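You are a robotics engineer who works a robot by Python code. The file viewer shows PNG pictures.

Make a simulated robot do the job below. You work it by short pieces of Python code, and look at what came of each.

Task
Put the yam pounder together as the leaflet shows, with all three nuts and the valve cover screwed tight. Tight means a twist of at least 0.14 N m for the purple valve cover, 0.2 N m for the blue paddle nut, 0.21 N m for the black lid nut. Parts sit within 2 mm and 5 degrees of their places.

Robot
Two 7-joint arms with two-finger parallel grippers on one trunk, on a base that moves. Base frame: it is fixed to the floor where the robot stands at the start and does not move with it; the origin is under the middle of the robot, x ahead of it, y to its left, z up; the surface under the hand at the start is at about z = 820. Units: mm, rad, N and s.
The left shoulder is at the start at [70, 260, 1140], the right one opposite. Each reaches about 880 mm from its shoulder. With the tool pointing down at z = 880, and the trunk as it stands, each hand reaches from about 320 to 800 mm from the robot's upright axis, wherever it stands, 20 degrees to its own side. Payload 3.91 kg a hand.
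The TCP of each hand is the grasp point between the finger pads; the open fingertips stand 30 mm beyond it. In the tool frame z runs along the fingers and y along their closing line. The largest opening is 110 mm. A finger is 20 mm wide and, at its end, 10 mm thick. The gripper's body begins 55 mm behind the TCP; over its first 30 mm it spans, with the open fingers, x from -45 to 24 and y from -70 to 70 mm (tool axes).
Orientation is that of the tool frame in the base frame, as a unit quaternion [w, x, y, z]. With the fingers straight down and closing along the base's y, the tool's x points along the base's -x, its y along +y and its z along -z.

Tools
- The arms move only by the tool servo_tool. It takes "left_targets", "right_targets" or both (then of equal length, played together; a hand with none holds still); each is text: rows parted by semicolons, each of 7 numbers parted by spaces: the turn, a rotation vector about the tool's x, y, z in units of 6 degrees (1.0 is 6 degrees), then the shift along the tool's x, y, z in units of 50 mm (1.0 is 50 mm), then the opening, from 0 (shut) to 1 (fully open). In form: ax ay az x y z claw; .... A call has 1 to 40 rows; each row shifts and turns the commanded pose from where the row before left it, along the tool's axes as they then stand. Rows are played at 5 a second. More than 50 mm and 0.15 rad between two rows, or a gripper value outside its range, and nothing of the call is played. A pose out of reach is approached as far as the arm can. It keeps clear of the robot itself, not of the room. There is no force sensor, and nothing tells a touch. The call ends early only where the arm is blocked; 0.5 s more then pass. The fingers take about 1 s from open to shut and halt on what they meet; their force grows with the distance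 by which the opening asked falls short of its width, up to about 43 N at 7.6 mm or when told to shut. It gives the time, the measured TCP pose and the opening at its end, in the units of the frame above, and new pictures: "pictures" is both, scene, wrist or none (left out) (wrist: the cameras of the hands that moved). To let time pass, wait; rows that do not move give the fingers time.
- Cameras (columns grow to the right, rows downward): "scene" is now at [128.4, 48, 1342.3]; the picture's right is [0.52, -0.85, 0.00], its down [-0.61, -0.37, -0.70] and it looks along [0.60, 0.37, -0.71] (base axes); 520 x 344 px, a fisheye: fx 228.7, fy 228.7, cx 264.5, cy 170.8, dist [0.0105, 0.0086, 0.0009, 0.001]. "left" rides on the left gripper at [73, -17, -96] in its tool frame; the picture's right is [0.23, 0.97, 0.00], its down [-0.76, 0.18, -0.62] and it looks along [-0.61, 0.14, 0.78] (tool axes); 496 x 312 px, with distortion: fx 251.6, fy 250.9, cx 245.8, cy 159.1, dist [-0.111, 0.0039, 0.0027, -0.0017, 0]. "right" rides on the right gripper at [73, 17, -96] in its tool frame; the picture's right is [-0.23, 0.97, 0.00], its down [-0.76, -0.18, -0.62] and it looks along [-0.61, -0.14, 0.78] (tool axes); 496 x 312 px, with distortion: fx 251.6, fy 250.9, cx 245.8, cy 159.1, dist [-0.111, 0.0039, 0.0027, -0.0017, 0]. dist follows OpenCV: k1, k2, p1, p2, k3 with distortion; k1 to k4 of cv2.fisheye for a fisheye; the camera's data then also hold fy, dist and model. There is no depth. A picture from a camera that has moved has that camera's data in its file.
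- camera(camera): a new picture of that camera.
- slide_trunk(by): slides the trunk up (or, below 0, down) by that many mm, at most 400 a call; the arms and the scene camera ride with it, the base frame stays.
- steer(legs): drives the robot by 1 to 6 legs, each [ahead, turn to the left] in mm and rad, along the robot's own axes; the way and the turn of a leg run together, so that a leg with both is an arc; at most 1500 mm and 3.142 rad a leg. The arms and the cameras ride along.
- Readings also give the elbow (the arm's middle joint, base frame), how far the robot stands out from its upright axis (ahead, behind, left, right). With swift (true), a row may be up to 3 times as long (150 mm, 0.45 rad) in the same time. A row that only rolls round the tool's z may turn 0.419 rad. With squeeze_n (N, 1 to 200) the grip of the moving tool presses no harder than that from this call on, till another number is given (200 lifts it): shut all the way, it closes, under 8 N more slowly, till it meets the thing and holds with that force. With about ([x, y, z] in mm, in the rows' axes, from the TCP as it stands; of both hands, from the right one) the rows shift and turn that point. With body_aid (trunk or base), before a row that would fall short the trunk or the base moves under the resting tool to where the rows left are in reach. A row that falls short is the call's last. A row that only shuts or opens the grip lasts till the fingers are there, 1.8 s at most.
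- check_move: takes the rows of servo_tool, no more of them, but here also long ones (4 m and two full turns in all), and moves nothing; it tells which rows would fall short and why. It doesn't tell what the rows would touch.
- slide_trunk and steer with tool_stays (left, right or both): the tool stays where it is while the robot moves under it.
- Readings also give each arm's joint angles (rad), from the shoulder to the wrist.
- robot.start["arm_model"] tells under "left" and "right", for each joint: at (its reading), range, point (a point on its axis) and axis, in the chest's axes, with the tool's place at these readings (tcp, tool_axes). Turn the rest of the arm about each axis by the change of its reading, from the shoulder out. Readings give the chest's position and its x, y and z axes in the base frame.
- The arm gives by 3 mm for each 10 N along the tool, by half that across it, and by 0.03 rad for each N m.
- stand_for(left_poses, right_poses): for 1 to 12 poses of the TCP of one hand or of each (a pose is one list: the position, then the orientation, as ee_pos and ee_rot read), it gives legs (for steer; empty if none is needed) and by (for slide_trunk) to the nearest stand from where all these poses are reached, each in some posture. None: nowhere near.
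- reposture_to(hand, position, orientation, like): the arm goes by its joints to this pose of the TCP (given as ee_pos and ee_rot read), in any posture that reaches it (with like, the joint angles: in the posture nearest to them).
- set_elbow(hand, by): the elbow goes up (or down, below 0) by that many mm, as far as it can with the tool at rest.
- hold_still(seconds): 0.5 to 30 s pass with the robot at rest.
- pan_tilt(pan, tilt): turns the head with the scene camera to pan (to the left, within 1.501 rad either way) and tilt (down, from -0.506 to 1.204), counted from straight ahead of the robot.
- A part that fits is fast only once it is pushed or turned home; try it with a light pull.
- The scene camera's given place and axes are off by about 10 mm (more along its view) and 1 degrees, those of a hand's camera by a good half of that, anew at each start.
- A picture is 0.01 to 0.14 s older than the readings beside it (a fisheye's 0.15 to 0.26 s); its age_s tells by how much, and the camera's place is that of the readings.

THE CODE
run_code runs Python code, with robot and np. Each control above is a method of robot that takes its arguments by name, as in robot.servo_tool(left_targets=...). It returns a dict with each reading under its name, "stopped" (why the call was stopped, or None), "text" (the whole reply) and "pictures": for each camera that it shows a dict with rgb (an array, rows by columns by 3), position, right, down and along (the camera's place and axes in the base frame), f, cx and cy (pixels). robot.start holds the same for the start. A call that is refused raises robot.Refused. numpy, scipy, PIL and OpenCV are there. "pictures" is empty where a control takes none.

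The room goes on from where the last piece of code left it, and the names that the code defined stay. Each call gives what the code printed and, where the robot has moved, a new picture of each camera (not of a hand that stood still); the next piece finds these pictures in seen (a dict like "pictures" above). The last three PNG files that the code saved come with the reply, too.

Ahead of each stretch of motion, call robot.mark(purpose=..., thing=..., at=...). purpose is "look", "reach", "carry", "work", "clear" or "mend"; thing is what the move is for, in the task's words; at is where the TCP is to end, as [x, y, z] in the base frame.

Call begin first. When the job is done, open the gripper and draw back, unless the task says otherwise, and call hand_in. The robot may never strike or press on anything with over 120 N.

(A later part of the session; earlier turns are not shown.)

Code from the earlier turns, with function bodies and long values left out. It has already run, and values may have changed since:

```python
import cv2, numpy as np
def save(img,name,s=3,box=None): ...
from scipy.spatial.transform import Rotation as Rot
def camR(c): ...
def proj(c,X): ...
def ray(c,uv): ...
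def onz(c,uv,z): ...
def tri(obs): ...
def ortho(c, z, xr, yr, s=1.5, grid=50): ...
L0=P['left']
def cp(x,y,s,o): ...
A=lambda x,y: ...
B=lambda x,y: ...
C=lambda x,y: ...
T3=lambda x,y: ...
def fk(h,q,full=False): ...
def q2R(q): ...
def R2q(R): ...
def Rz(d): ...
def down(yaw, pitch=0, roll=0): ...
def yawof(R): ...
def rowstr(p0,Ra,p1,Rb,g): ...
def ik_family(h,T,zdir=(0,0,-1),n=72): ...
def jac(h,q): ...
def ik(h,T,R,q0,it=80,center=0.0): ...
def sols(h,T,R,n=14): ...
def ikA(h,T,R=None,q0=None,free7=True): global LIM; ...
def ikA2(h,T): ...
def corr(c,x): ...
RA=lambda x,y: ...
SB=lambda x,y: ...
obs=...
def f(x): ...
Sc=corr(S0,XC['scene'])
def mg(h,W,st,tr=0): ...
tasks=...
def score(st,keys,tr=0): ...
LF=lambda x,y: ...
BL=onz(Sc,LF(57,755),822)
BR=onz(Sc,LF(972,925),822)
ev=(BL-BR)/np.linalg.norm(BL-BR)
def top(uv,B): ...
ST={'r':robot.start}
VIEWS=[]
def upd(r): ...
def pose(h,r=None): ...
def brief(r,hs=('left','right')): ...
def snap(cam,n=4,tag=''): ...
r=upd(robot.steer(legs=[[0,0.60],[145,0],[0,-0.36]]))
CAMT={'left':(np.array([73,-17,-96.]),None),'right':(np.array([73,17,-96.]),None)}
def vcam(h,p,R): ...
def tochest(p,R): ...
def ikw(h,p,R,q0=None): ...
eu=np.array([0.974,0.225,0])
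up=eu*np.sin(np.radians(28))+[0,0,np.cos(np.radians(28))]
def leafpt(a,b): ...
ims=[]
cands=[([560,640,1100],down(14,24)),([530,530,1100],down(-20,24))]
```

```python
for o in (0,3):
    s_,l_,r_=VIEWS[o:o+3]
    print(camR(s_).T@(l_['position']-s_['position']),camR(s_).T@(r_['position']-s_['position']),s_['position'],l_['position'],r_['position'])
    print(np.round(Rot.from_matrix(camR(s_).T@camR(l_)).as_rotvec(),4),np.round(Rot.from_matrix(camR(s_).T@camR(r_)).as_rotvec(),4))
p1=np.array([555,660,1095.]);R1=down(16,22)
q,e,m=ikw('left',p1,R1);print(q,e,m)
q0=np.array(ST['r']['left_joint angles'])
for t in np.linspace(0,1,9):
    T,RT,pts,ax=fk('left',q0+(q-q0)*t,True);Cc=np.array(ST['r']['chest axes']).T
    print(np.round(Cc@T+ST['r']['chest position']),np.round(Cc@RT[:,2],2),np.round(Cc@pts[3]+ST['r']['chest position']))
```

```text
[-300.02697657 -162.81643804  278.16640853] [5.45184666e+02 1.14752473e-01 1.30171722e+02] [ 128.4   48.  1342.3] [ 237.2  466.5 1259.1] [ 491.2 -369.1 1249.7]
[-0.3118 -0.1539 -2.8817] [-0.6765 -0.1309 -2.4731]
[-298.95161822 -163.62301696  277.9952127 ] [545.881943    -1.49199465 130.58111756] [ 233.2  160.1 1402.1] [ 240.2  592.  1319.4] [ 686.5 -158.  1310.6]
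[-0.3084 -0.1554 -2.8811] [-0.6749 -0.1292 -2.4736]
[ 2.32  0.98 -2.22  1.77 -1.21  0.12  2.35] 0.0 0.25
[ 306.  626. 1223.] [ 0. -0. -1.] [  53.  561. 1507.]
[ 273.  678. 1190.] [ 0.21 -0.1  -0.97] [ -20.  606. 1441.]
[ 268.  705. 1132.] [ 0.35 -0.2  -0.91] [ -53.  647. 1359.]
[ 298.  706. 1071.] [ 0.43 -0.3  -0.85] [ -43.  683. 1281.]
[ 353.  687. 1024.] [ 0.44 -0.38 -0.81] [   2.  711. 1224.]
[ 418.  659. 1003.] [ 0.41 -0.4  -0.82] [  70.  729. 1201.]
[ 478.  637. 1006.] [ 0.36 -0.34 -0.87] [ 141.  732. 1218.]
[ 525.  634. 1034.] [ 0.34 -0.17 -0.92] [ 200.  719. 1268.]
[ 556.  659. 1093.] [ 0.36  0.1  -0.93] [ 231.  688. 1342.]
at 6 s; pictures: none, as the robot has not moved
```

```python
robot.mark(purpose='look',thing='leaflet',at=p1.tolist())
try:
    r=upd(robot.reposture_to(hand='left',position=p1.tolist(),orientation=[float(x) for x in R2q(R1)],like=[float(x) for x in q]));brief(r)
    CMD={'left':(p1.copy(),R1.copy())}
    v=snap('left',8,'leaf1')
    save(v['rgb'][::-1,::-1],'a.png',3.5,(30,70,480,312))
except robot.Refused as e: print('refused',e)
```

```text
t 10.9 stopped None base [120.6, 78.8, 0.236] chest [121.3, 82.7, 1200.6]
  left [ 554.6  660.4 1094.1] yaw 15.96 zdir [ 0.3589  0.0998 -0.928 ] w 110.3 q [2.34, 0.979, -2.251, 1.77, -1.192, 0.131, 2.349]
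  right [ 760.2 -158.4 1212.9] yaw 13.89 zdir [ 4.e-03  5.e-04 -1.e+00] w 110.3 q [2.332, -0.105, 2.098, 1.257, 1.457, 0.84, -2.562]
at 11 s; pictures: scene, left, a.png
```

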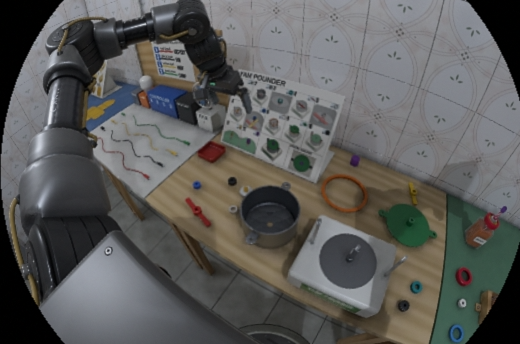

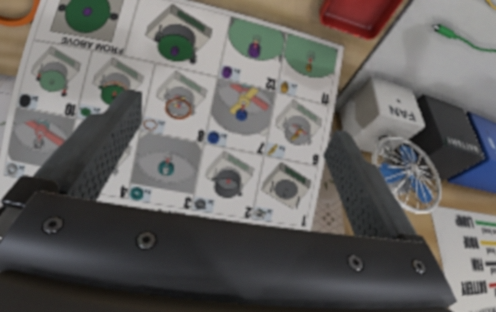

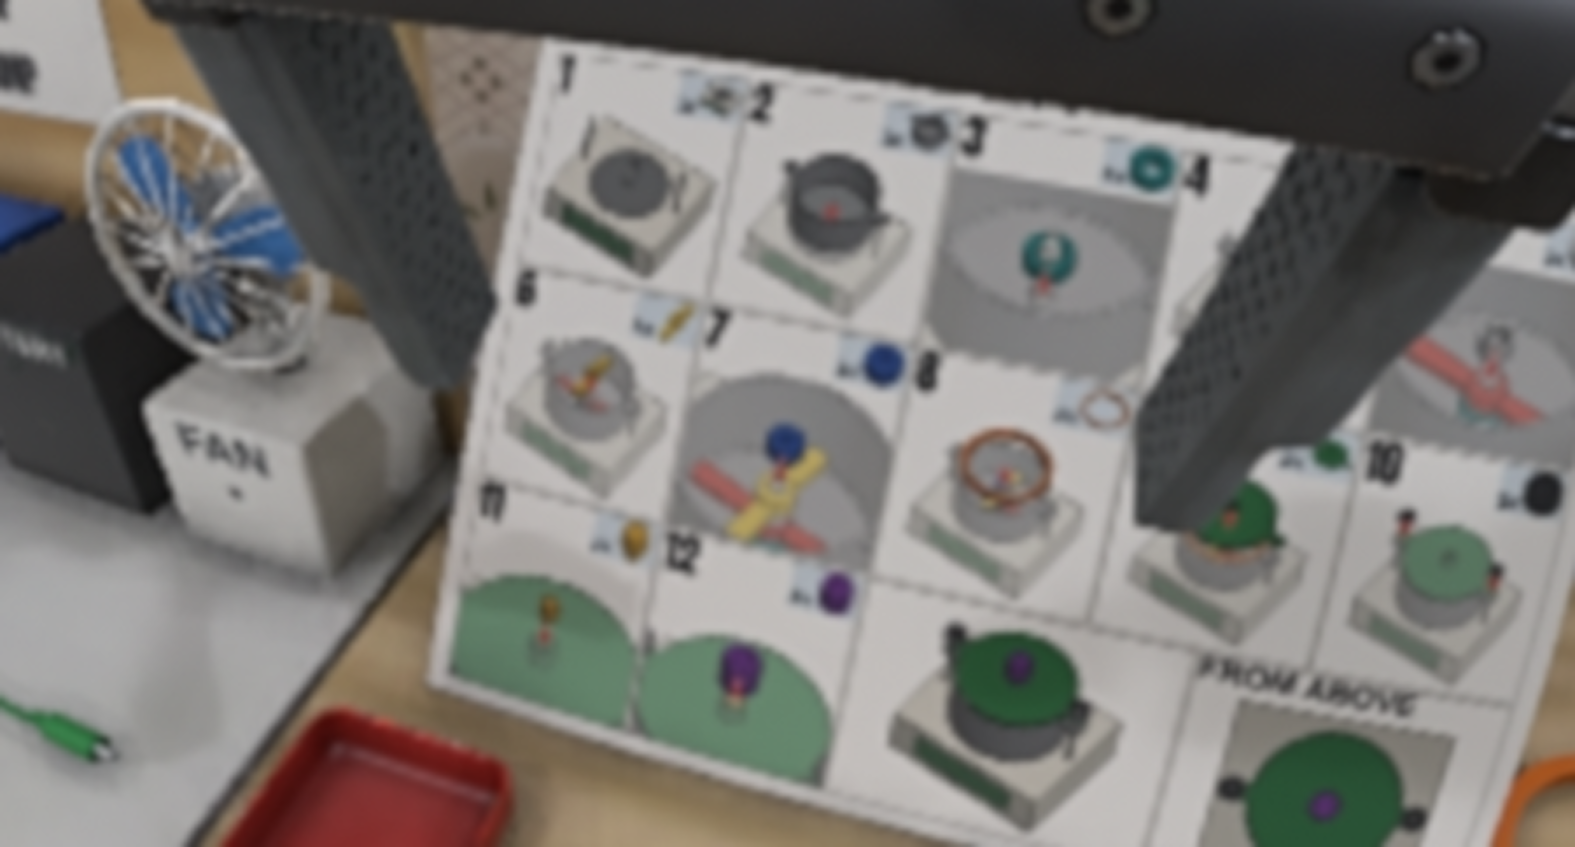

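```python
from scipy.spatial.transform import Slerp
GR={'left':1.0,'right':1.0}
def path(h,wps,step=35,rstep=0.12,blend=40,ease=True,n=None):
    """wps: list of (p,R,opening mm or None). Smooth corners; returns sampled poses"""
    p0,Ra=CMD[h];P_=[np.array(p0,float)];Rs=[Ra];G=[GR[h]]
    for w in wps:
        P_.append(P_[-1] if w[0] is None else np.array(w[0],float));Rs.append(Rs[-1] if w[1] is None else w[1]);G.append(G[-1] if len(w)<3 or w[2] is None else w[2]/110)
    dens=[];S=[0]
    for i in range(len(P_)-1):
        rv=Rot.from_matrix(Rs[i].T@Rs[i+1]).as_rotvec()
        S.append(S[-1]+max(np.linalg.norm(P_[i+1]-P_[i])/step,np.linalg.norm(rv)/rstep,1e-3))
    S=np.array(S);sl=Slerp(S,Rot.from_matrix(np.array(Rs)));P_=np.array(P_)
    lin=lambda s:np.array([np.interp(s,S,P_[:,k]) for k in range(3)])
    def pos(s):
        for i in range(1,len(S)-1):
            l0=np.linalg.norm(P_[i]-P_[i-1]);l1=np.linalg.norm(P_[i+1]-P_[i])
            if min(l0,l1)<1e-6 or blend<=0: continue
            b=min(blend,l0/2,l1/2);a0=S[i]-(S[i]-S[i-1])*b/l0;a1=S[i]+(S[i+1]-S[i])*b/l1
            if a0<s<a1:
                t=np.interp(s,[a0,S[i],a1],[0,.5,1]);return (1-t)**2*lin(a0)+2*t*(1-t)*P_[i]+t*t*lin(a1)
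        return lin(s)
    N=n or int(np.ceil(S[-1]))+(2 if ease and S[-1]>1.5 else 0)
    w=np.ones(N)
    if ease and N>=4: w[0]=0.5;w[-1]=0.35;w[-2]=0.75
    ss=np.minimum(np.cumsum(w)/w.sum()*S[-1],S[-1])
    return [(pos(s),sl(s).as_matrix(),float(np.interp(s,S,G))) for s in ss]
def rows(h,ps):
    p,R=CMD[h];o=[]
    for p2,R2,g in ps:
        o.append(rowstr(p,R,p2,R2,min(max(g,0),1)));p,R=p2,R2
    return '; '.join(o)
def play(pl,check=True,**kw):
    N=max(len(v) for v in pl.values());pl={h:v+[v[-1]]*(N-len(v)) for h,v in pl.items()}
    for k in range(0,N,40):
        a={h+'_targets':rows(h,v[k:k+40]) for h,v in pl.items()}
        if check:
            t=robot.check_move(**a)['text']
            if 'fall short' in t and 'no row' not in t and 'none' not in t.lower()[:60]: print('CHECK:',t);raise RuntimeError('check failed')
        r=upd(robot.servo_tool(**a,**kw))
        for h,v in pl.items():
            e=v[k:k+40][-1];CMD[h]=(e[0].copy(),e[1].copy());GR[h]=e[2]
        ex=[l for l in r['text'].split('\n') if l.split(':')[0] not in KEYS0]
        if ex: print('NOTE',ex)
        if r['stopped']: print('STOPPED',r['stopped']);break
    for h in pl:
        p,R=pose(h);print('t',r['clock'],h,'cmd',np.round(CMD[h][0],1),'yaw %.1f'%yawof(CMD[h][1]),'err',np.round(p-CMD[h][0],1),np.round(Rot.from_matrix(R@CMD[h][1].T).as_rotvec(),4),'w',r[h+'_width'],'q',r[h+'_joint angles'])
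    return r
KEYS0={l.split(':')[0] for l in robot.start['text'].split('\n')}
def go(h,wps,kw={},**k): return play({h:path(h,wps,**k)},**kw)
ps=path('left',[([540,540,1095],down(-10,22))])
print(robot.check_move(left_targets=rows('left',ps)))
```

```text
{'stopped': None, 'text': 'every row is in reach', 'every row is in reach': '', 'pictures': {}}
at 11 s; pictures: scene
```

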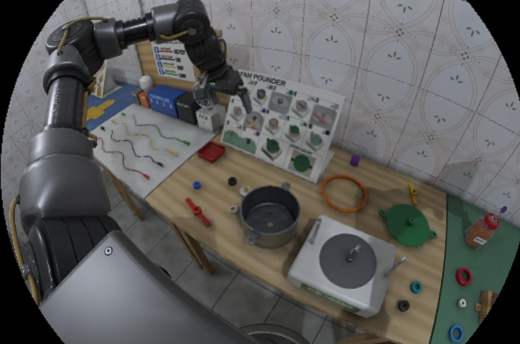

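```python
robot.mark(purpose='look',thing='leaflet',at=[545,540,1090])
r=go('left',[([545,540,1090],down(-10,22))])
v=snap('left',8,'leaf2')
save(v['rgb'][::-1,::-1],'a.png',4.5,(30,70,380,312))
```

```text
NOTE ["left joints allow a turn about the tool's z of: [5.236, -0.698]"]
t 12.6 left cmd [ 545.  540. 1090.] yaw -10.0 err [-1.3  1.4 -1.9] [-0.0015 -0.0016  0.0029] w 110.3 q [2.32, 0.939, -2.155, 2.044, -1.1, 0.161, 2.255]
at 13 s; pictures: scene, left, a.png
```

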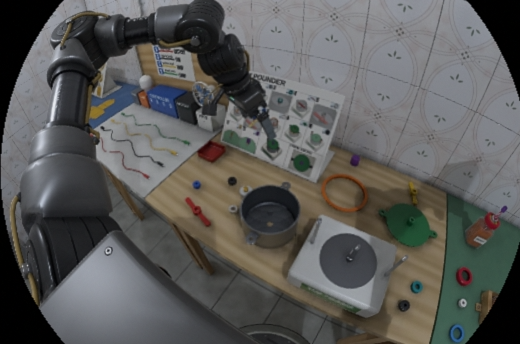

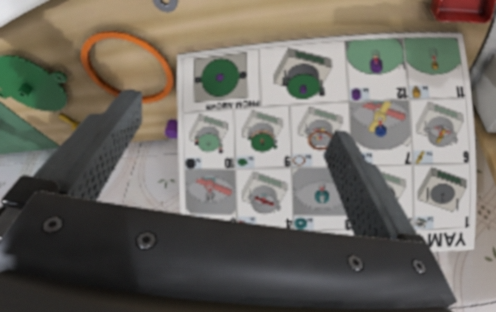

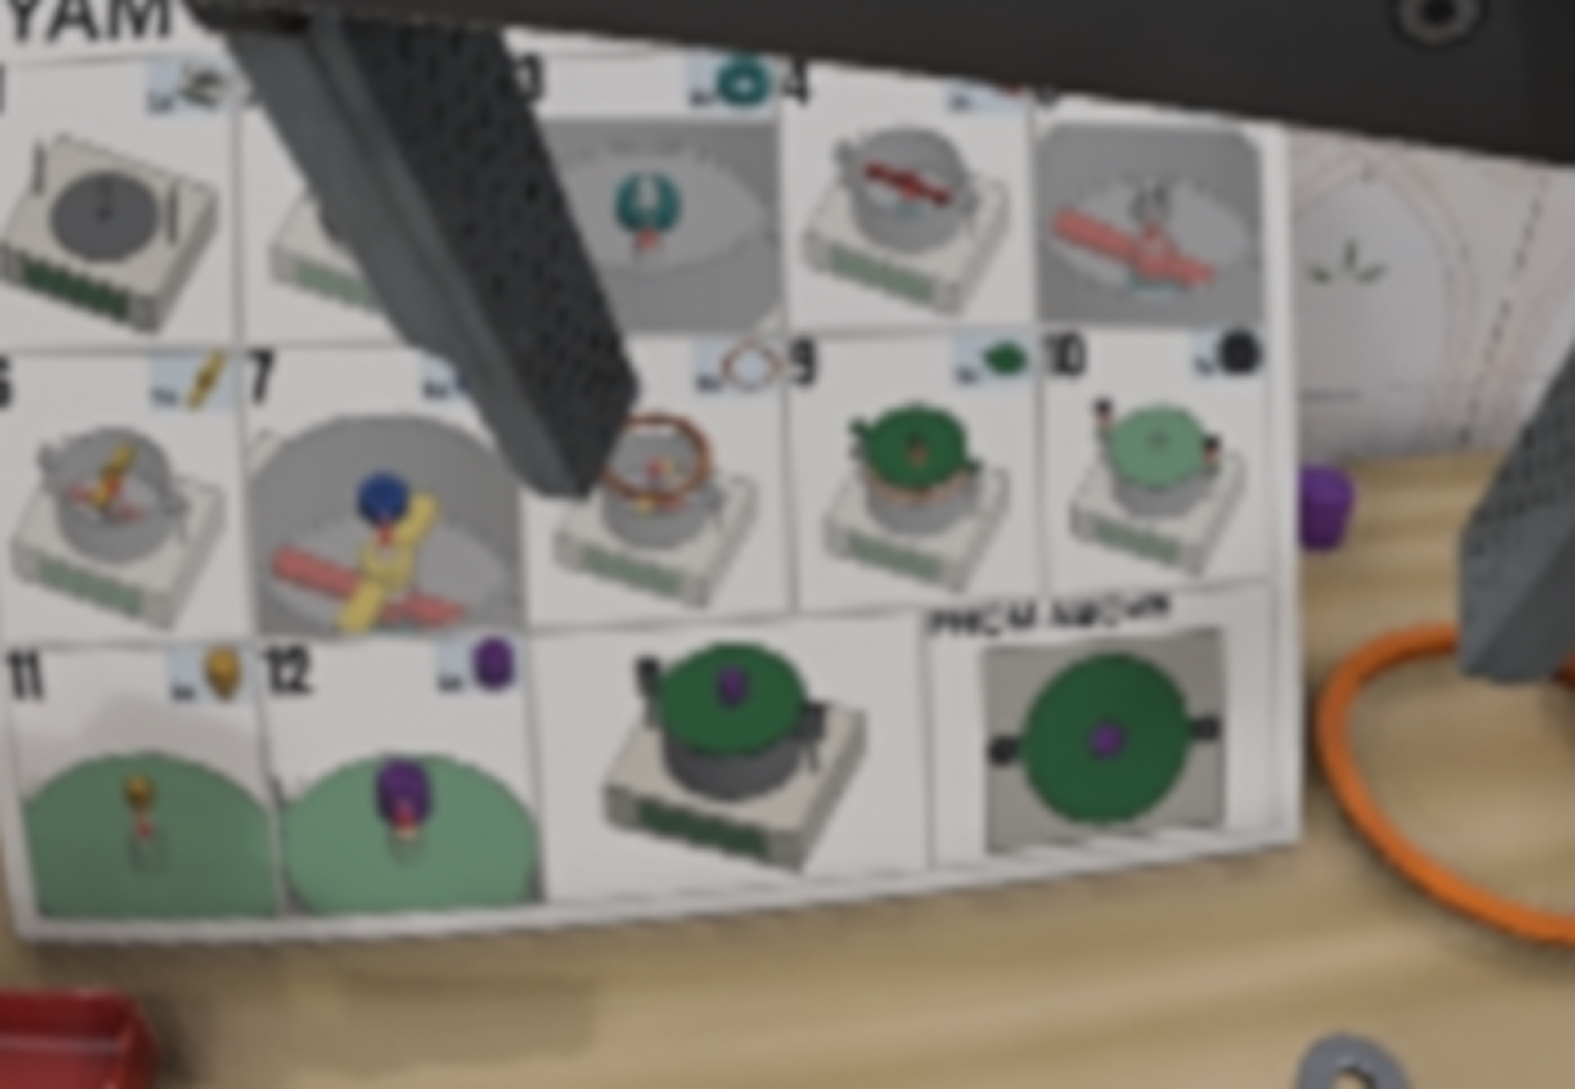

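```python
def circ(c,r,n=72,R=None):
    a=np.linspace(0,2*np.pi,n+1);P_=np.stack([r*np.cos(a),r*np.sin(a),0*a],1)
    return np.array(c,float)+(P_ if R is None else P_@R.T)
def drawl(im,c,pts,col,s=1,o=(0,0),th=1):
    uv=(proj(c,np.array(pts,float))-o+0.5)*s-0.5
    for a,b in zip(uv[:-1],uv[1:]):
        if np.abs(a).max()<6000 and np.abs(b).max()<6000: cv2.line(im,tuple(np.int32(a*16)),tuple(np.int32(b*16)),col,th,cv2.LINE_AA,4)
def preview(h,p,R,w,model):
    p=np.array(p,float);c=vcam(h,p,R);im=np.full((312,496,3),230,np.uint8)
    for m in model: drawl(im,c,m,(0,0,200))
    o=im.copy()
    for sg in (-1,1):
        pts=np.array([[x,sg*(w/2+y),z] for x in(-10,10) for y,z in [(0,30),(10,30),(0,-55),(18,-55),(18,-5)]])
        cv2.fillConvexPoly(o,cv2.convexHull(np.int32(proj(c,p+pts@R.T))),(60,60,60))
    e=np.array([[0,235],[35,192],[330,232],[420,240],[455,300],[0,312]]) if h=='left' else np.array([[30,290],[60,235],[430,182],[496,260],[496,312],[30,312]])
    cv2.fillPoly(o,[e],(40,40,40));return cv2.addWeighted(o,.7,im,.3,0)
pc=np.array([478,411.])
potm=[circ([*pc,905],74),circ([*pc,823],8),circ([383.6,382.2,895],13),circ([570.7,440.6,895],13)]
basem=[circ([510,175,892],76),np.array([[510,175,892],[510,175,968]]),np.array([[484,270,892],[484,270,1005]]),np.array([[536,80,892],[536,80,1005]])]
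ims=[preview('left',[455,400,1030],down(-35),110,potm+basem),preview('left',[430,365,980],down(-45),60,potm+basem),preview('left',[427,360,900],down(-45),4,potm+basem),
 preview('right',[590,-10,1080],down(125,10),110,potm+basem),preview('right',[600,-20,1040],down(125,15),110,potm+basem),preview('left',[470,420,1070],down(-55,0),110,potm+basem)]
save(np.vstack([np.hstack(ims[:3]),np.hstack(ims[3:])]),'a.png',1)
print(ikw('right',[590,-10,1080],down(125,10)),ikw('right',[602,-33,850],down(125)),ikw('right',[510,175,930],down(125)))
```

```text
(array([ 2.25,  0.61, -2.04,  2.14, -1.06,  0.5 ,  1.18]), np.float64(0.0), np.float64(0.37)) (array([ 1.7 ,  0.54, -2.13,  2.05, -1.08, -0.12,  1.09]), np.float64(0.0), np.float64(0.38)) (array([ 1.9 , -0.06, -2.  ,  1.97, -1.03,  0.14,  1.63]), np.float64(0.0), np.float64(0.34))
at 13 s; pictures: a.png
```

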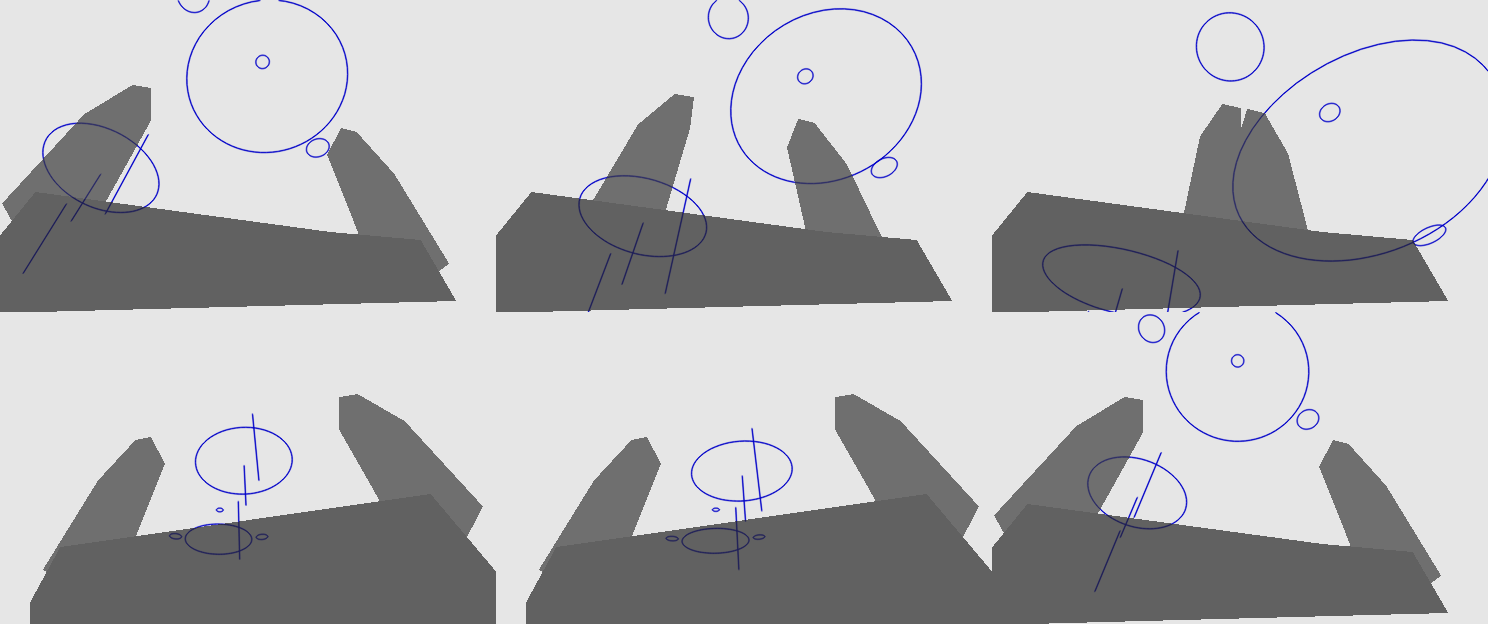

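```python
robot.mark(purpose='reach',thing='pot',at=[427,360,900])
r=go('left',[([428,362,985],down(-45),56)])
v=snap('left',6,'potpre');s=snap('scene',6,'potpre')
save(v['rgb'],'a.png',3)
```

```text
NOTE ["left joints allow a turn about the tool's z of: [5.411, -0.524]"]
t 15.4 left cmd [428. 362. 985.] yaw -45.0 err [-0.4 -0.7 -0.1] [ 0.0026  0.0011 -0.0005] w 55.6 q [2.115, 0.454, -2.11, 2.456, -1.028, 0.105, 2.44]
at 15 s; pictures: scene, left, a.png
```

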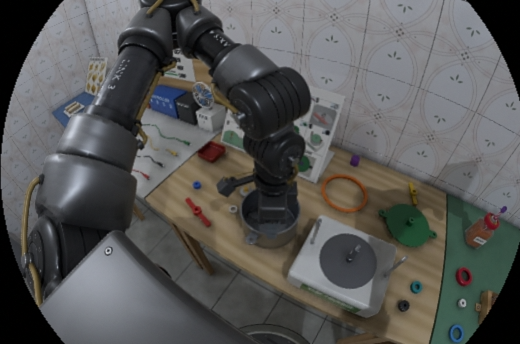

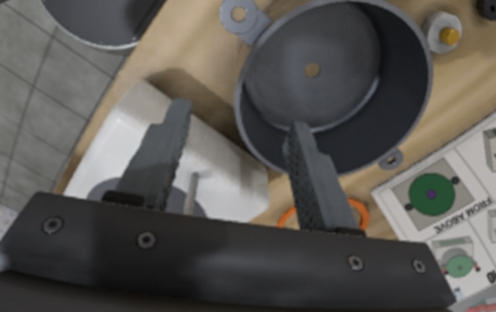

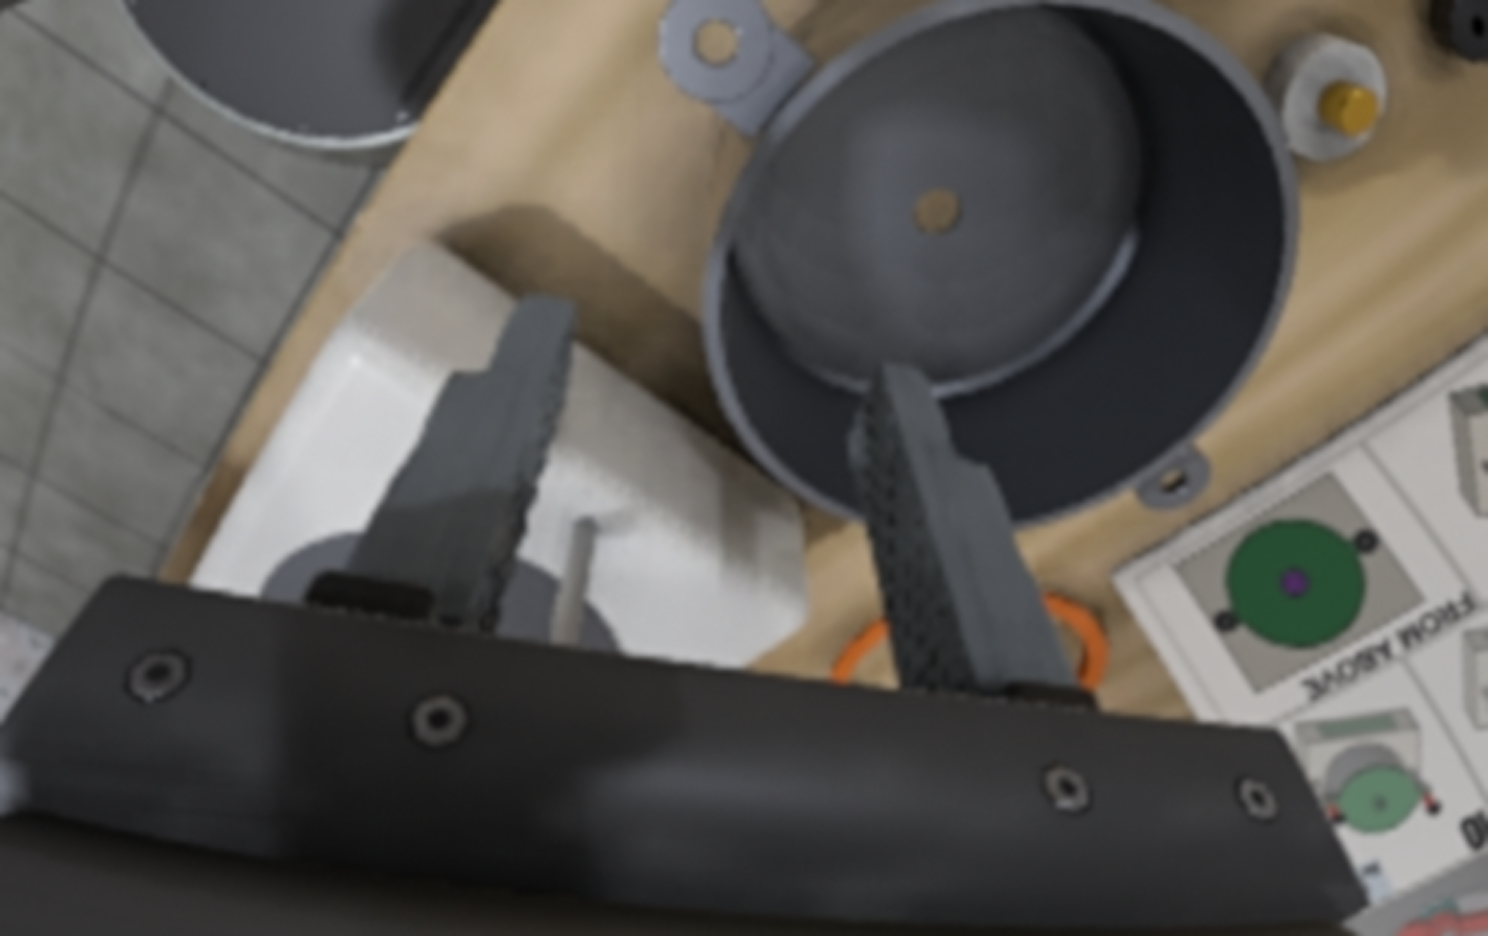

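```python
import scipy.ndimage as ndi
# nominal mounts
def nomR(h):
    s=1 if h=='left' else -1
    al=np.array([-0.608,0.1414*s,0.7815]);al/=np.linalg.norm(al);rt=np.array([0.2268*s,0.974,0]);rt-=al*(rt@al);rt/=np.linalg.norm(rt)
    return np.stack([rt,np.cross(al,rt),al],1)
MNT={'left':(np.array([73,-17,-96.]),nomR('left')),'right':(np.array([73,17,-96.]),nomR('right'))}
def rv2R(w):
    t=np.sqrt(w@w)
    K=np.array([[0,-w[2],w[1]],[w[2],0,-w[0]],[-w[1],w[0],0]])
    return np.eye(3)+K if t<1e-12 else np.eye(3)+np.sin(t)/t*K+(1-np.cos(t))/t**2*K@K
def camR(c):
    if 'R' in c: return c['R']
    R=np.stack([c['right'],c['down'],c['along']],1);u,s,vt=np.linalg.svd(R); return u@vt
def basepose(v):
    if 'bp' not in v:
        if v['cam']=='scene': v['bp']=(v['position'].copy(),camR(v))
        else:
            h=v['cam'];p1,R1_=pose(h,v['r']);R2_=camR(v)@MNT[h][1].T;p2=v['position']-R2_@MNT[h][0]
            v['bp']=((p1+p2)/2,Rot.from_matrix([R1_,R2_]).mean().as_matrix());v['dis']=(p1-p2,Rot.from_matrix(R1_@R2_.T).as_rotvec())
    return v['bp']
PAR={};PRI={};OBS={}
def par(n,val,sig=None):
    PAR[n]=np.array(val,float).ravel().copy()
    if sig is not None: PRI[n]=(PAR[n].copy(),np.broadcast_to(np.array(sig,float),PAR[n].shape).copy())
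    elif n in PRI: del PRI[n]
par('x_left',np.zeros(6),[4,4,6,.008,.008,.008]);par('x_right',np.zeros(6),[4,4,6,.008,.008,.008]);par('x_scene',np.zeros(6),[7,7,12,.015,.015,.015])
def vpar(v):
    n='v%d'%v['id']
    if n not in PAR: par(n,np.zeros(6),[.5,.5,.5,.0013,.0013,.0013] if v['cam']!='scene' else [.8,.8,.8,.002,.002,.002])
    return n
def toolpose(v,Pm=None):
    Pm=Pm or PAR;p,R=basepose(v);d=Pm[vpar(v)];return p+d[:3],rv2R(d[3:])@R
def CAM(v,Pm=None,tool=False):
    Pm=Pm or PAR;x=Pm['x_'+v['cam']]
    p,R=(np.zeros(3),np.eye(3)) if tool else toolpose(v,Pm)
    if v['cam']!='scene': m=MNT[v['cam']];p=p+R@m[0];R=R@m[1]
    return dict(position=p+R@x[:3],R=R@rv2R(x[3:]),f=v['f'],fy=v['fy'],cx=v['cx'],cy=v['cy'],dist=v['dist'],model=v['model'],rgb=v['rgb'])
def addobs(key,v,deps,fn,uv,sig,nrm=None,tool=False):
    d=['x_'+v['cam']]+([] if tool else [vpar(v)])+list(deps)
    uv=np.array(uv,float).reshape(-1,2)
    def res(Pm):
        e=proj(CAM(v,Pm,tool),np.reshape(fn(Pm),(-1,3)))-uv
        return (e.ravel() if nrm is None else (e*nrm).sum(1))/sig
    OBS[(key,v['id'])]=(list(dict.fromkeys(d)),res,sig)
def addpt(n,v,uv,sig=0.5): addobs(n,v,[n],lambda Pm:Pm[n],uv,sig)
COV={}
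def solve(free=None,it=6,verbose=True):
    keys=list(OBS) if free is None else [k for k in OBS if any(d in free for d in OBS[k][0])]
    names=list(dict.fromkeys(d for k in keys for d in OBS[k][0] if free is None or d in free))
    off={};N=0
    for n in names: off[n]=N;N+=len(PAR[n])
    for _ in range(it):
        H=np.eye(N)*1e-6;g=np.zeros(N);cost=0
        for k in keys:
            deps,res,sg=OBS[k];r=res(PAR);cols=[];idx=[]
            for d in deps:
                if d not in off: continue
                for i in range(len(PAR[d])):
                    o=PAR[d][i];PAR[d][i]=o+1e-5;cols.append((res(PAR)-r)/1e-5);PAR[d][i]=o;idx.append(off[d]+i)
            J=np.array(cols).T;w=1/(1+(r/2.5)**2)**.5;H[np.ix_(idx,idx)]+=J.T@(J*w[:,None]);g[idx]+=J.T@(r*w);cost+=(r*r*w).sum()
        for n in names:
            if n in PRI:
                m,s_=PRI[n];i=np.arange(off[n],off[n]+len(m));H[i,i]+=1/s_**2;g[i]+=(PAR[n]-m)/s_**2;cost+=(((PAR[n]-m)/s_)**2).sum()
        dx=-np.linalg.solve(H,g)
        for n in names: PAR[n]+=dx[off[n]:off[n]+len(PAR[n])]
        if dx@H@dx<0.01: break
    Cv=np.sqrt(np.diag(np.linalg.inv(H)))
    for n in names: COV[n]=Cv[off[n]:off[n]+len(PAR[n])]
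    if verbose: print('cost %.1f'%cost,'n',sum(len(OBS[k][1](PAR)) for k in keys),'params',N)
def show(*ns):
    for n in ns: print(n,np.round(PAR[n],4 if n[:2]=='x_' or n[0]=='v' and n[1].isdigit() else 2).tolist(),'+-',np.round(COV.get(n,0),4 if n[:2]=='x_' else 2).tolist())
def worst(th=2.0):
    for k,(d,res,sg) in OBS.items():
        r=res(PAR)
        if np.sqrt((r**2).mean())>th: print('  bad',k,np.round(r*sg,1)[:8])
for v in VIEWS:
    basepose(v);print(v['id'],v['cam'],v['tag'],*(np.round(x,4) for x in v.get('dis',[])))
save(VIEWS[8]['rgb'],'a.png',8,(150,70,340,190))
save(VIEWS[4]['rgb'],'b.png',6,(100,70,360,190))
```

```text
0 scene start
1 left start [ 0.1094 -0.7912  1.8263] [0.0009 0.0018 0.0003]
2 right start [0.256  0.2403 0.6416] [-0.0008 -0.0015  0.0004]
3 scene stand1
4 left stand1 [-1.2458  0.4685  0.8301] [ 0.0004 -0.0038 -0.0007]
5 right stand1 [-1.7308 -0.8157 -1.6432] [ 0.0006 -0.0021  0.0014]
6 left leaf1 [-0.4606 -0.7414 -0.0304] [ 0.0008 -0.001  -0.0025]
7 left leaf2 [-0.8472  0.7668  0.3529] [0.0019 0.0003 0.001 ]
8 left potpre [ 0.0409 -0.901  -0.8311] [-0.0003  0.0018  0.0008]
9 scene potpre
at 15 s; pictures: a.png, b.png
```

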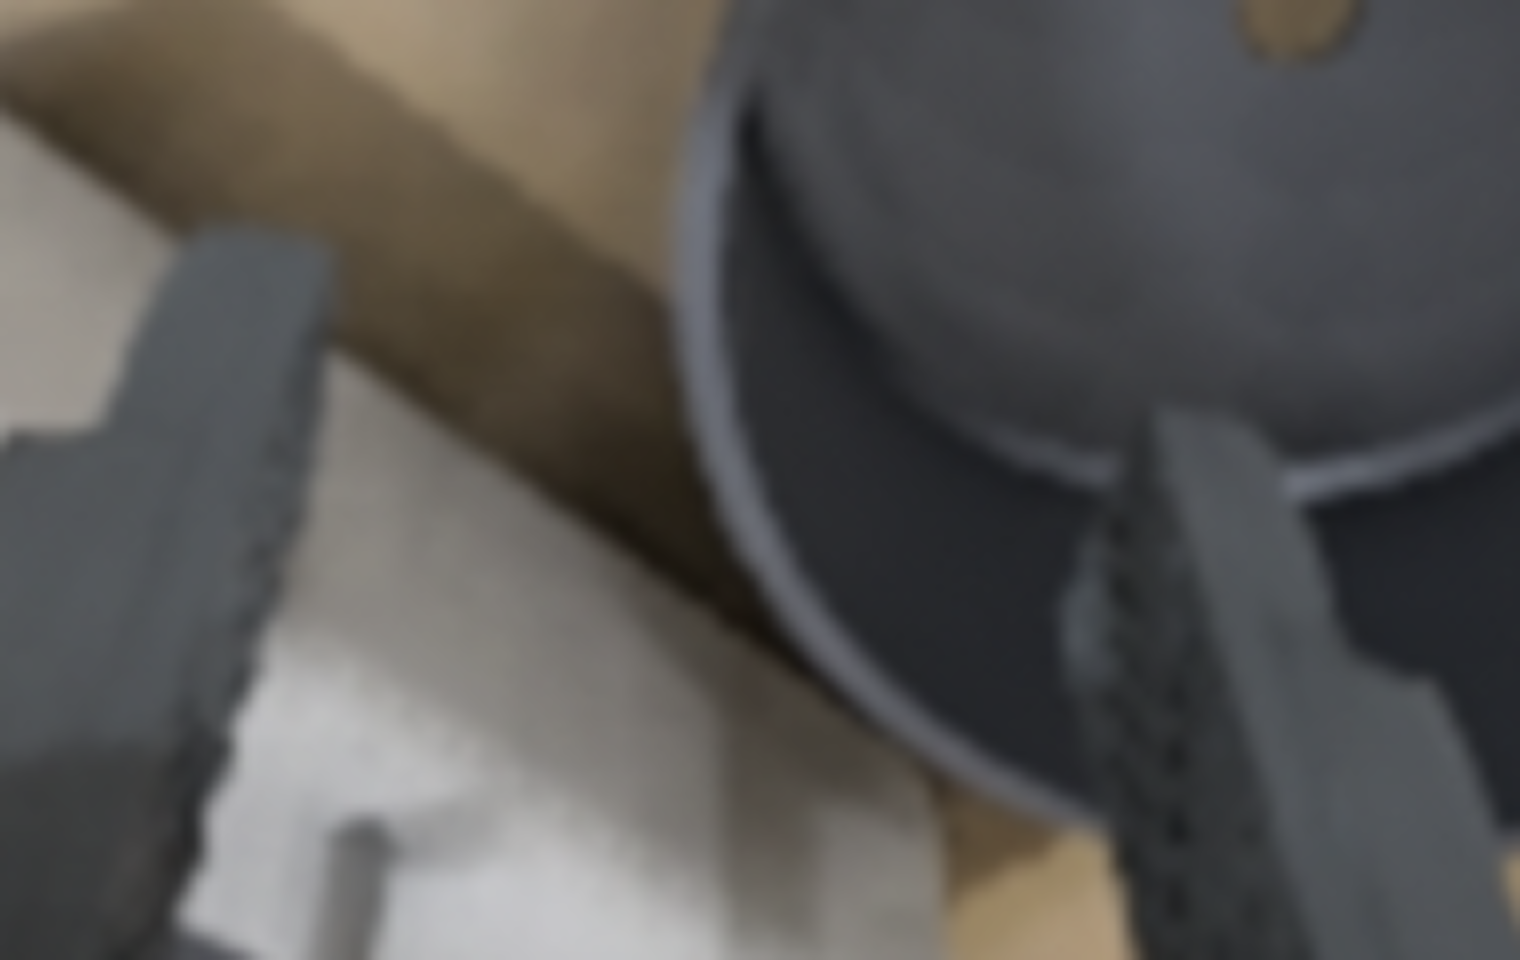

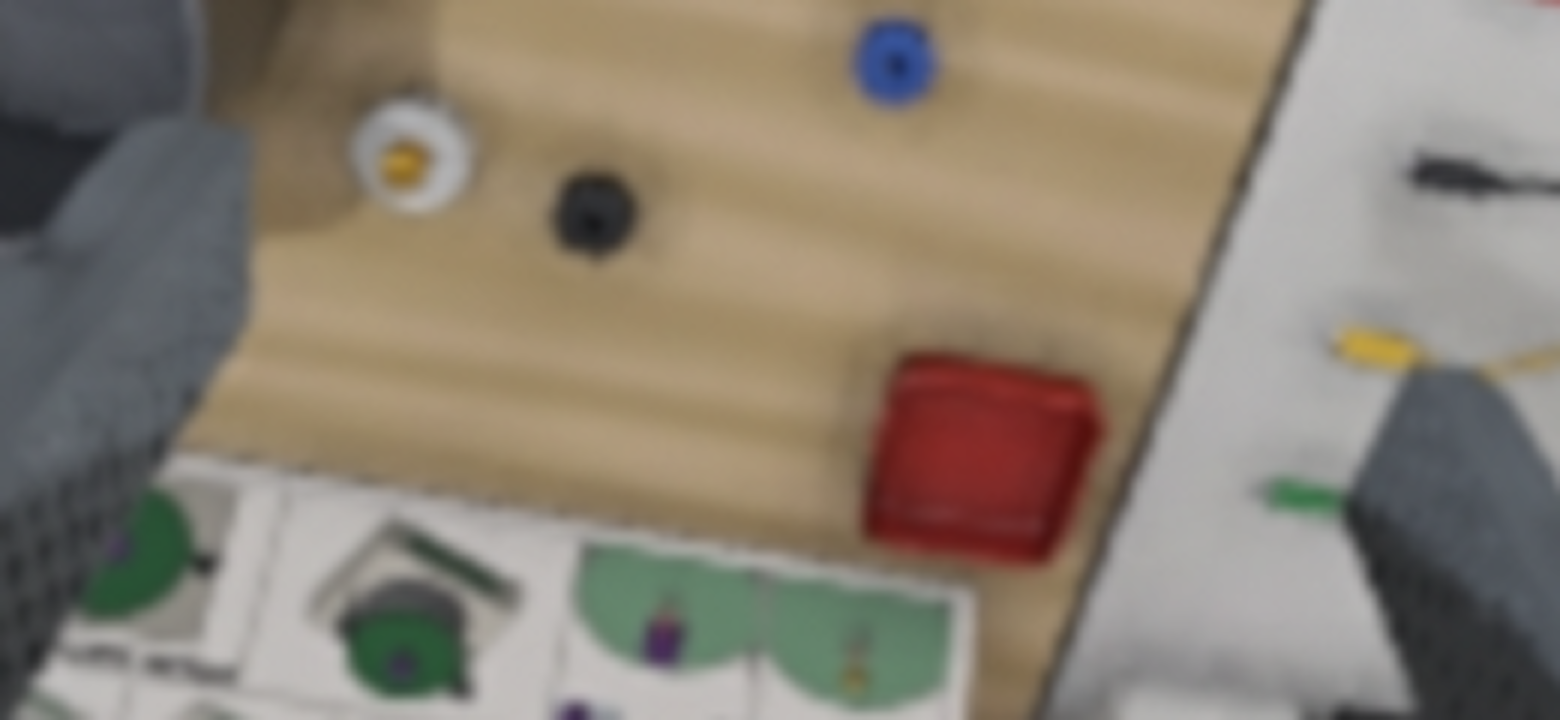

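```python
V=VIEWS
pts={}
for n,l in obs.items():
    for i,u in l: pts.setdefault(n,[]).append((i,u))
def addm(i,d,f=T3):
    for n,u in d.items(): pts.setdefault(n,[]).append((i,f(*u)))
addm(3,dict(earN=(753,716),earF=(858,556),hole=(809,673),blue=(591,552),red=(591,629),spacer=(699,626),black=(697,540),valve=(737,567),leafBR=(948,548),leafBL=(662,428),leafTL=(714,207),leafTR=(1035,288),tabL=(432,594),teal=(1250,859),white=(1386,908),redring=(1393,826),lidear=(1301,703),lidearL=(1146,637),lidtop=(1235,660),yellow=(1243,574),bluering=(1370,1000),purple=(1066,473),shT=(1077,738),stLF=(935,727),stRF=(1155,826),stLT=(960,657),stRT=(1220,770),blackR=(1214,914)))
addm(4,dict(earN=(254,32),hole=(329,171),blue=(749,242),red=(660,102),spacer=(504,178),black=(597,321),valve=(501,293),leafBL=(787,505),tabL=(1009,64),stLF=(52,130)))
addm(5,dict(redring=(725,20),lidear=(979,147),lidearL=(1279,90),lidtop=(1149,123),yellow=(1127,326),purple=(1432,315)))
addm(8,dict(earN=(717,42),earF=(1175,481),hole=(937,211),valve=(1352,113),black=(1479,27),leafBR=(1112,578),stLF=(586,526)))
addm(1,dict(hole=(1141,410)),B);addm(1,dict(valve=(765,413)))
I_=lambda x,y:np.array([x,y],float)
addm(6,dict(leafBL=(343.1,46.2)),I_);addm(7,dict(leafBL=(460.9,32.5),leafBR=(176.1,54.3)),I_)
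addm(0,dict(leafBL=(57,755),leafTL=(142,75),leafTR=(1097,120)),LF)
addm(0,dict(stLF=(635,412),stLT=(638,150),stRT=(1322,282),lidearL=(1138,208),lidtop=(1367,220)),A);addm(0,dict(purple=(324,103),blackR=(899,972)),C)
for n,l in pts.items():
    par(n,tri([(CAM(V[i]),u) for i,u in l])[0])
    for i,u in l: addpt(n,V[i],u,0.6)
# finger corners: half width, tip z
par('fing',[10,30,0],[0.7,0.7,0.4])
def fcorner(sx,sy,w): return lambda Pm:np.array([sx*Pm['fing'][0],sy*(w/2+Pm['fing'][2]),Pm['fing'][1]])
F8=lambda x,y:cp(x,y,8,(150,70));F6=lambda x,y:cp(x,y,6,(100,70))
for k,(i,sx,sy,w,u) in enumerate([(8,1,-1,55.6,F8(338,238)),(8,1,1,55.6,F8(1148,402)),(8,-1,1,55.6,F8(1055,640)),(4,1,-1,110.3,F6(252,128)),(4,-1,-1,110.3,F6(252,305)),(4,1,1,110.3,F6(1418,362)),(4,-1,1,110.3,F6(1340,505)),
    (5,1,1,110.3,T3(1008,273)),(5,-1,1,110.3,T3(1008,357)),(5,1,-1,110.3,T3(447,390)),(5,-1,-1,110.3,T3(485,463))]):
    addobs('fc%d'%k,V[i],['fing'],fcorner(sx,sy,w),u,0.8,tool=True)
solve();worst(1.7)
show('x_left','x_right','x_scene','fing',*pts)
```

```text
cost 66.8 n 222 params 162
  bad ('fc2', 8) [ 0.5 -3. ]
x_left [2.9016, -0.9914, 2.2796, -0.0046, 0.0017, 0.0082] +- [0.417, 0.6012, 1.0625, 0.0026, 0.0024, 0.0018]
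x_right [2.1574, 0.6113, -2.6332, -0.0007, 0.0035, 0.0008] +- [0.842, 1.0009, 1.104, 0.0058, 0.0047, 0.0025]
x_scene [-9.1473, 0.178, 15.3765, -0.0047, -0.0205, -0.0089] +- [2.7013, 2.8301, 1.815, 0.0043, 0.0036, 0.0032]
fing [9.54, 29.94, 0.32] +- [0.17, 0.68, 0.29]
earN [385.33, 387.43, 892.19] +- [0.83, 0.67, 2.14]
earF [570.65, 446.13, 894.49] +- [2.58, 0.98, 2.67]
shT [506.46, 180.97, 970.25] +- [1.84, 1.43, 2.15]
shF [503.48, 180.1, 899.69] +- [2.04, 1.62, 2.59]
stRF [531.91, 86.39, 898.54] +- [2.14, 1.74, 2.66]
blue [403.04, 688.13, 831.92] +- [1.77, 1.79, 3.6]
red [346.72, 599.86, 830.73] +- [1.34, 1.2, 3.22]
spacer [432.82, 527.39, 829.06] +- [1.58, 1.04, 2.93]
leafBR [696.95, 419.74, 825.09] +- [2.23, 1.04, 2.35]
black [500.07, 617.19, 835.46] +- [1.64, 1.39, 2.43]
tabL [228.41, 782.34, 812.1] +- [1.33, 2.64, 4.36]
teal [605.33, -25.28, 829.61] +- [2.36, 1.72, 3.14]
white [650.54, -185.61, 833.46] +- [2.35, 1.68, 3.22]
redring [736.24, -161.58, 834.27] +- [2.44, 1.51, 2.96]
lidear [803.94, -3.54, 830.65] +- [2.98, 1.57, 3.38]
yellow [922.26, 128.6, 835.33] +- [4.09, 1.93, 4.0]
bluering [561.09, -208.22, 830.69] +- [1.99, 1.63, 3.09]
hole [478.53, 416.76, 821.26] +- [1.66, 0.81, 3.15]
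valve [504.87, 550.48, 843.51] +- [1.59, 1.16, 2.38]
leafBL [601.03, 827.21, 822.97] +- [2.34, 2.71, 3.91]
leafTL [735.04, 850.63, 1088.44] +- [19.97, 26.56, 10.59]
leafTR [848.55, 460.55, 1081.04] +- [17.14, 8.86, 7.89]
lidearL [751.59, 186.74, 830.0] +- [3.16, 1.81, 3.66]
lidtop [777.12, 91.99, 851.36] +- [2.93, 1.63, 3.38]
purple [892.48, 380.46, 843.6] +- [4.59, 2.98, 4.45]
stLF [479.84, 275.15, 898.4] +- [1.3, 1.21, 1.99]
stLT [480.24, 275.44, 1004.52] +- [3.93, 2.38, 4.87]
stRT [527.43, 86.66, 1010.63] +- [4.28, 1.72, 4.58]
blackR [536.44, -17.98, 832.85] +- [5.53, 2.71, 8.19]
at 15 s; pictures: none, as the robot has not moved
```

```python
def gmask(v):
    if 'mask' in v: return v['mask']
    m=np.full(v['rgb'].shape[:2],255,np.uint8);h=v['cam']
    if h!='scene':
        c=CAM(v,tool=True);w=v['r'][h+'_width']
        for sg in (-1,1):
            pts_=np.array([[x,sg*(w/2+y),z] for x in(-11,11) for y,z in [(-1,31),(10,31),(-1,-50),(20,-50),(20,5)]])
            cv2.fillConvexPoly(m,cv2.convexHull(np.int32(proj(c,pts_))),0)
        e=np.array([[0,190],[20,172],[60,175],[60,192],[330,229],[425,232],[460,300],[496,312],[0,312]]) if h=='left' else np.array([[0,312],[25,285],[55,222],[85,222],[400,182],[410,168],[450,168],[496,250],[496,312]])
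        cv2.fillPoly(m,[e],0)
    m[:2]=0;m[-2:]=0;m[:,:2]=0;m[:,-2:]=0
    v['mask']=m;return m
def samp(v,uv,inter=cv2.INTER_CUBIC):
    uv=uv.astype(np.float32);return cv2.remap(v['rgbf'],uv[...,0],uv[...,1],inter,borderMode=cv2.BORDER_REPLICATE)
def vis(v,uv):
    uv=uv.astype(np.float32);return cv2.remap(gmask(v),uv[...,0],uv[...,1],cv2.INTER_NEAREST)>0
def patchmatch(vs,X,e1,e2,half=18,res=1.0,srch=7,thr=0.9,mincurv=0.004):
    g=np.arange(-half-srch,half+srch+.01,res);k=int(round(srch/res));G=X+g[None,:,None]*e1+g[:,None,None]*e2
    it=[]
    for v in vs:
        c=CAM(v);uv=proj(c,G)
        if not vis(v,uv[k:-k,k:-k]).all(): continue
        u=proj(c,np.array([X,X+e1,X+e2]));J=(u[1:]-u[0]).T;Ji=np.linalg.inv(J)
        it.append((np.linalg.norm(Ji,2),v,samp(v,uv),Ji@Ji.T))
    if len(it)<2: return []
    it.sort(key=lambda t:t[0]);out=[(it[0][1],proj(CAM(it[0][1]),X),1.0)]
    for sc,v,pa,Sg in it[1:]:
        sb=np.sqrt(max(sc**2-it[0][0]**2,0.01))*0.8/res
        ref=cv2.GaussianBlur(it[0][2],(0,0),sb)[k:-k,k:-k]
        n=cv2.matchTemplate(pa,np.ascontiguousarray(ref),cv2.TM_CCOEFF_NORMED);i,j=np.unravel_index(n.argmax(),n.shape)
        if n[i,j]<thr or min(i,j)<1 or max(i,j)>n.shape[0]-2: continue
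        Hs=np.array([[n[i,j+1]+n[i,j-1]-2*n[i,j],(n[i+1,j+1]+n[i-1,j-1]-n[i+1,j-1]-n[i-1,j+1])/4],[0,n[i+1,j]+n[i-1,j]-2*n[i,j]]]);Hs[1,0]=Hs[0,1]
        if np.linalg.eigvalsh(-Hs).min()/res**2<mincurv: continue
        d=-np.linalg.solve(Hs,[(n[i,j+1]-n[i,j-1])/2,(n[i+1,j]-n[i-1,j])/2]);d=(np.array([j,i])-k+d)*res
        out.append((v,proj(CAM(v),X+d[0]*e1+d[1]*e2),n[i,j]))
    return out if len(out)>1 else []
def leafframe(x):
    R=Rz(x[1])@Rot.from_euler('y',x[2],degrees=True).as_matrix();return np.array([700,420,825])+R[:,0]*x[0],R[:,1],R[:,2]
par('leaf',[-3,13.3,28],[20,3,5])
def leafobs(vs,srch=7):
    for k in [k for k in OBS if k[0].startswith('lf')]: del OBS[k]
    o,e1,e2=leafframe(PAR['leaf']);cnt={}
    for a in range(35,410,40):
        for b in range(35,270,40):
            n='lf%d_%d'%(a,b);m=patchmatch(vs,o+a*e1+b*e2,e1,e2,srch=srch,mincurv=0.002)
            if not m: continue
            par(n,[a,b])
            def fn(Pm,n=n):
                o,e1,e2=leafframe(Pm['leaf']);return o+Pm[n][0]*e1+Pm[n][1]*e2
            for v,uv,sc in m: addobs(n,v,[n,'leaf'],fn,uv,0.25);cnt[v['id']]=cnt.get(v['id'],0)+1
    print(cnt)
for i in range(2):
    leafobs([V[i] for i in (0,1,3,4,6,7,8)],srch=10 if i==0 else 5);solve()
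worst(2);show('x_left','x_right','x_scene','fing','leaf','v1','v4','v6','v7','v8','hole','earN','earF')
```

```text
{8: 5, 7: 44, 3: 57, 0: 57, 6: 44, 1: 9, 4: 16}
cost 137.4 n 686 params 285
{8: 5, 7: 46, 3: 59, 0: 58, 6: 42, 1: 9, 4: 16}
cost 149.8 n 692 params 283
  bad ('fc2', 8) [ 0.5 -3.1]
x_left [2.5049, -0.8382, 1.7011, -0.0052, 0.0045, 0.0087] +- [0.2966, 0.5399, 0.8798, 0.0018, 0.0015, 0.0013]
x_right [2.2984, 0.9, -3.1411, -0.0002, 0.0026, 0.0006] +- [0.7625, 0.9395, 1.0048, 0.0053, 0.0042, 0.0024]
x_scene [-8.6444, -0.3813, 14.5681, -0.0053, -0.0201, -0.0086] +- [1.7682, 2.058, 1.3435, 0.0029, 0.0025, 0.0021]
fing [9.55, 29.66, 0.42] +- [0.17, 0.66, 0.26]
leaf [-1.25, 13.68, 29.93] +- [1.52, 0.18, 0.22]
v1 [0.2604, 0.3947, 0.0602, 0.0011, -0.0007, 0.0004] +- [0.42, 0.42, 0.44, 0.0, 0.0, 0.0]
v4 [-0.1184, -0.1346, 0.1987, -0.0002, 0.0006, -0.0005] +- [0.43, 0.44, 0.45, 0.0, 0.0, 0.0]
v6 [-0.5869, -0.1858, 0.2206, -0.0005, 0.0006, 0.0006] +- [0.38, 0.4, 0.39, 0.0, 0.0, 0.0]
v7 [0.1703, 0.1439, -0.1026, 0.0, 0.0, -0.0002] +- [0.37, 0.36, 0.35, 0.0, 0.0, 0.0]
v8 [0.2595, -0.1552, -0.3695, -0.0007, -0.0004, -0.0008] +- [0.42, 0.42, 0.45, 0.0, 0.0, 0.0]
hole [480.23, 417.29, 818.69] +- [1.53, 0.66, 2.92]
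earN [385.84, 387.59, 891.11] +- [0.77, 0.57, 1.93]
earF [572.74, 446.83, 893.42] +- [2.42, 0.8, 2.47]
at 15 s; pictures: none, as the robot has not moved
```

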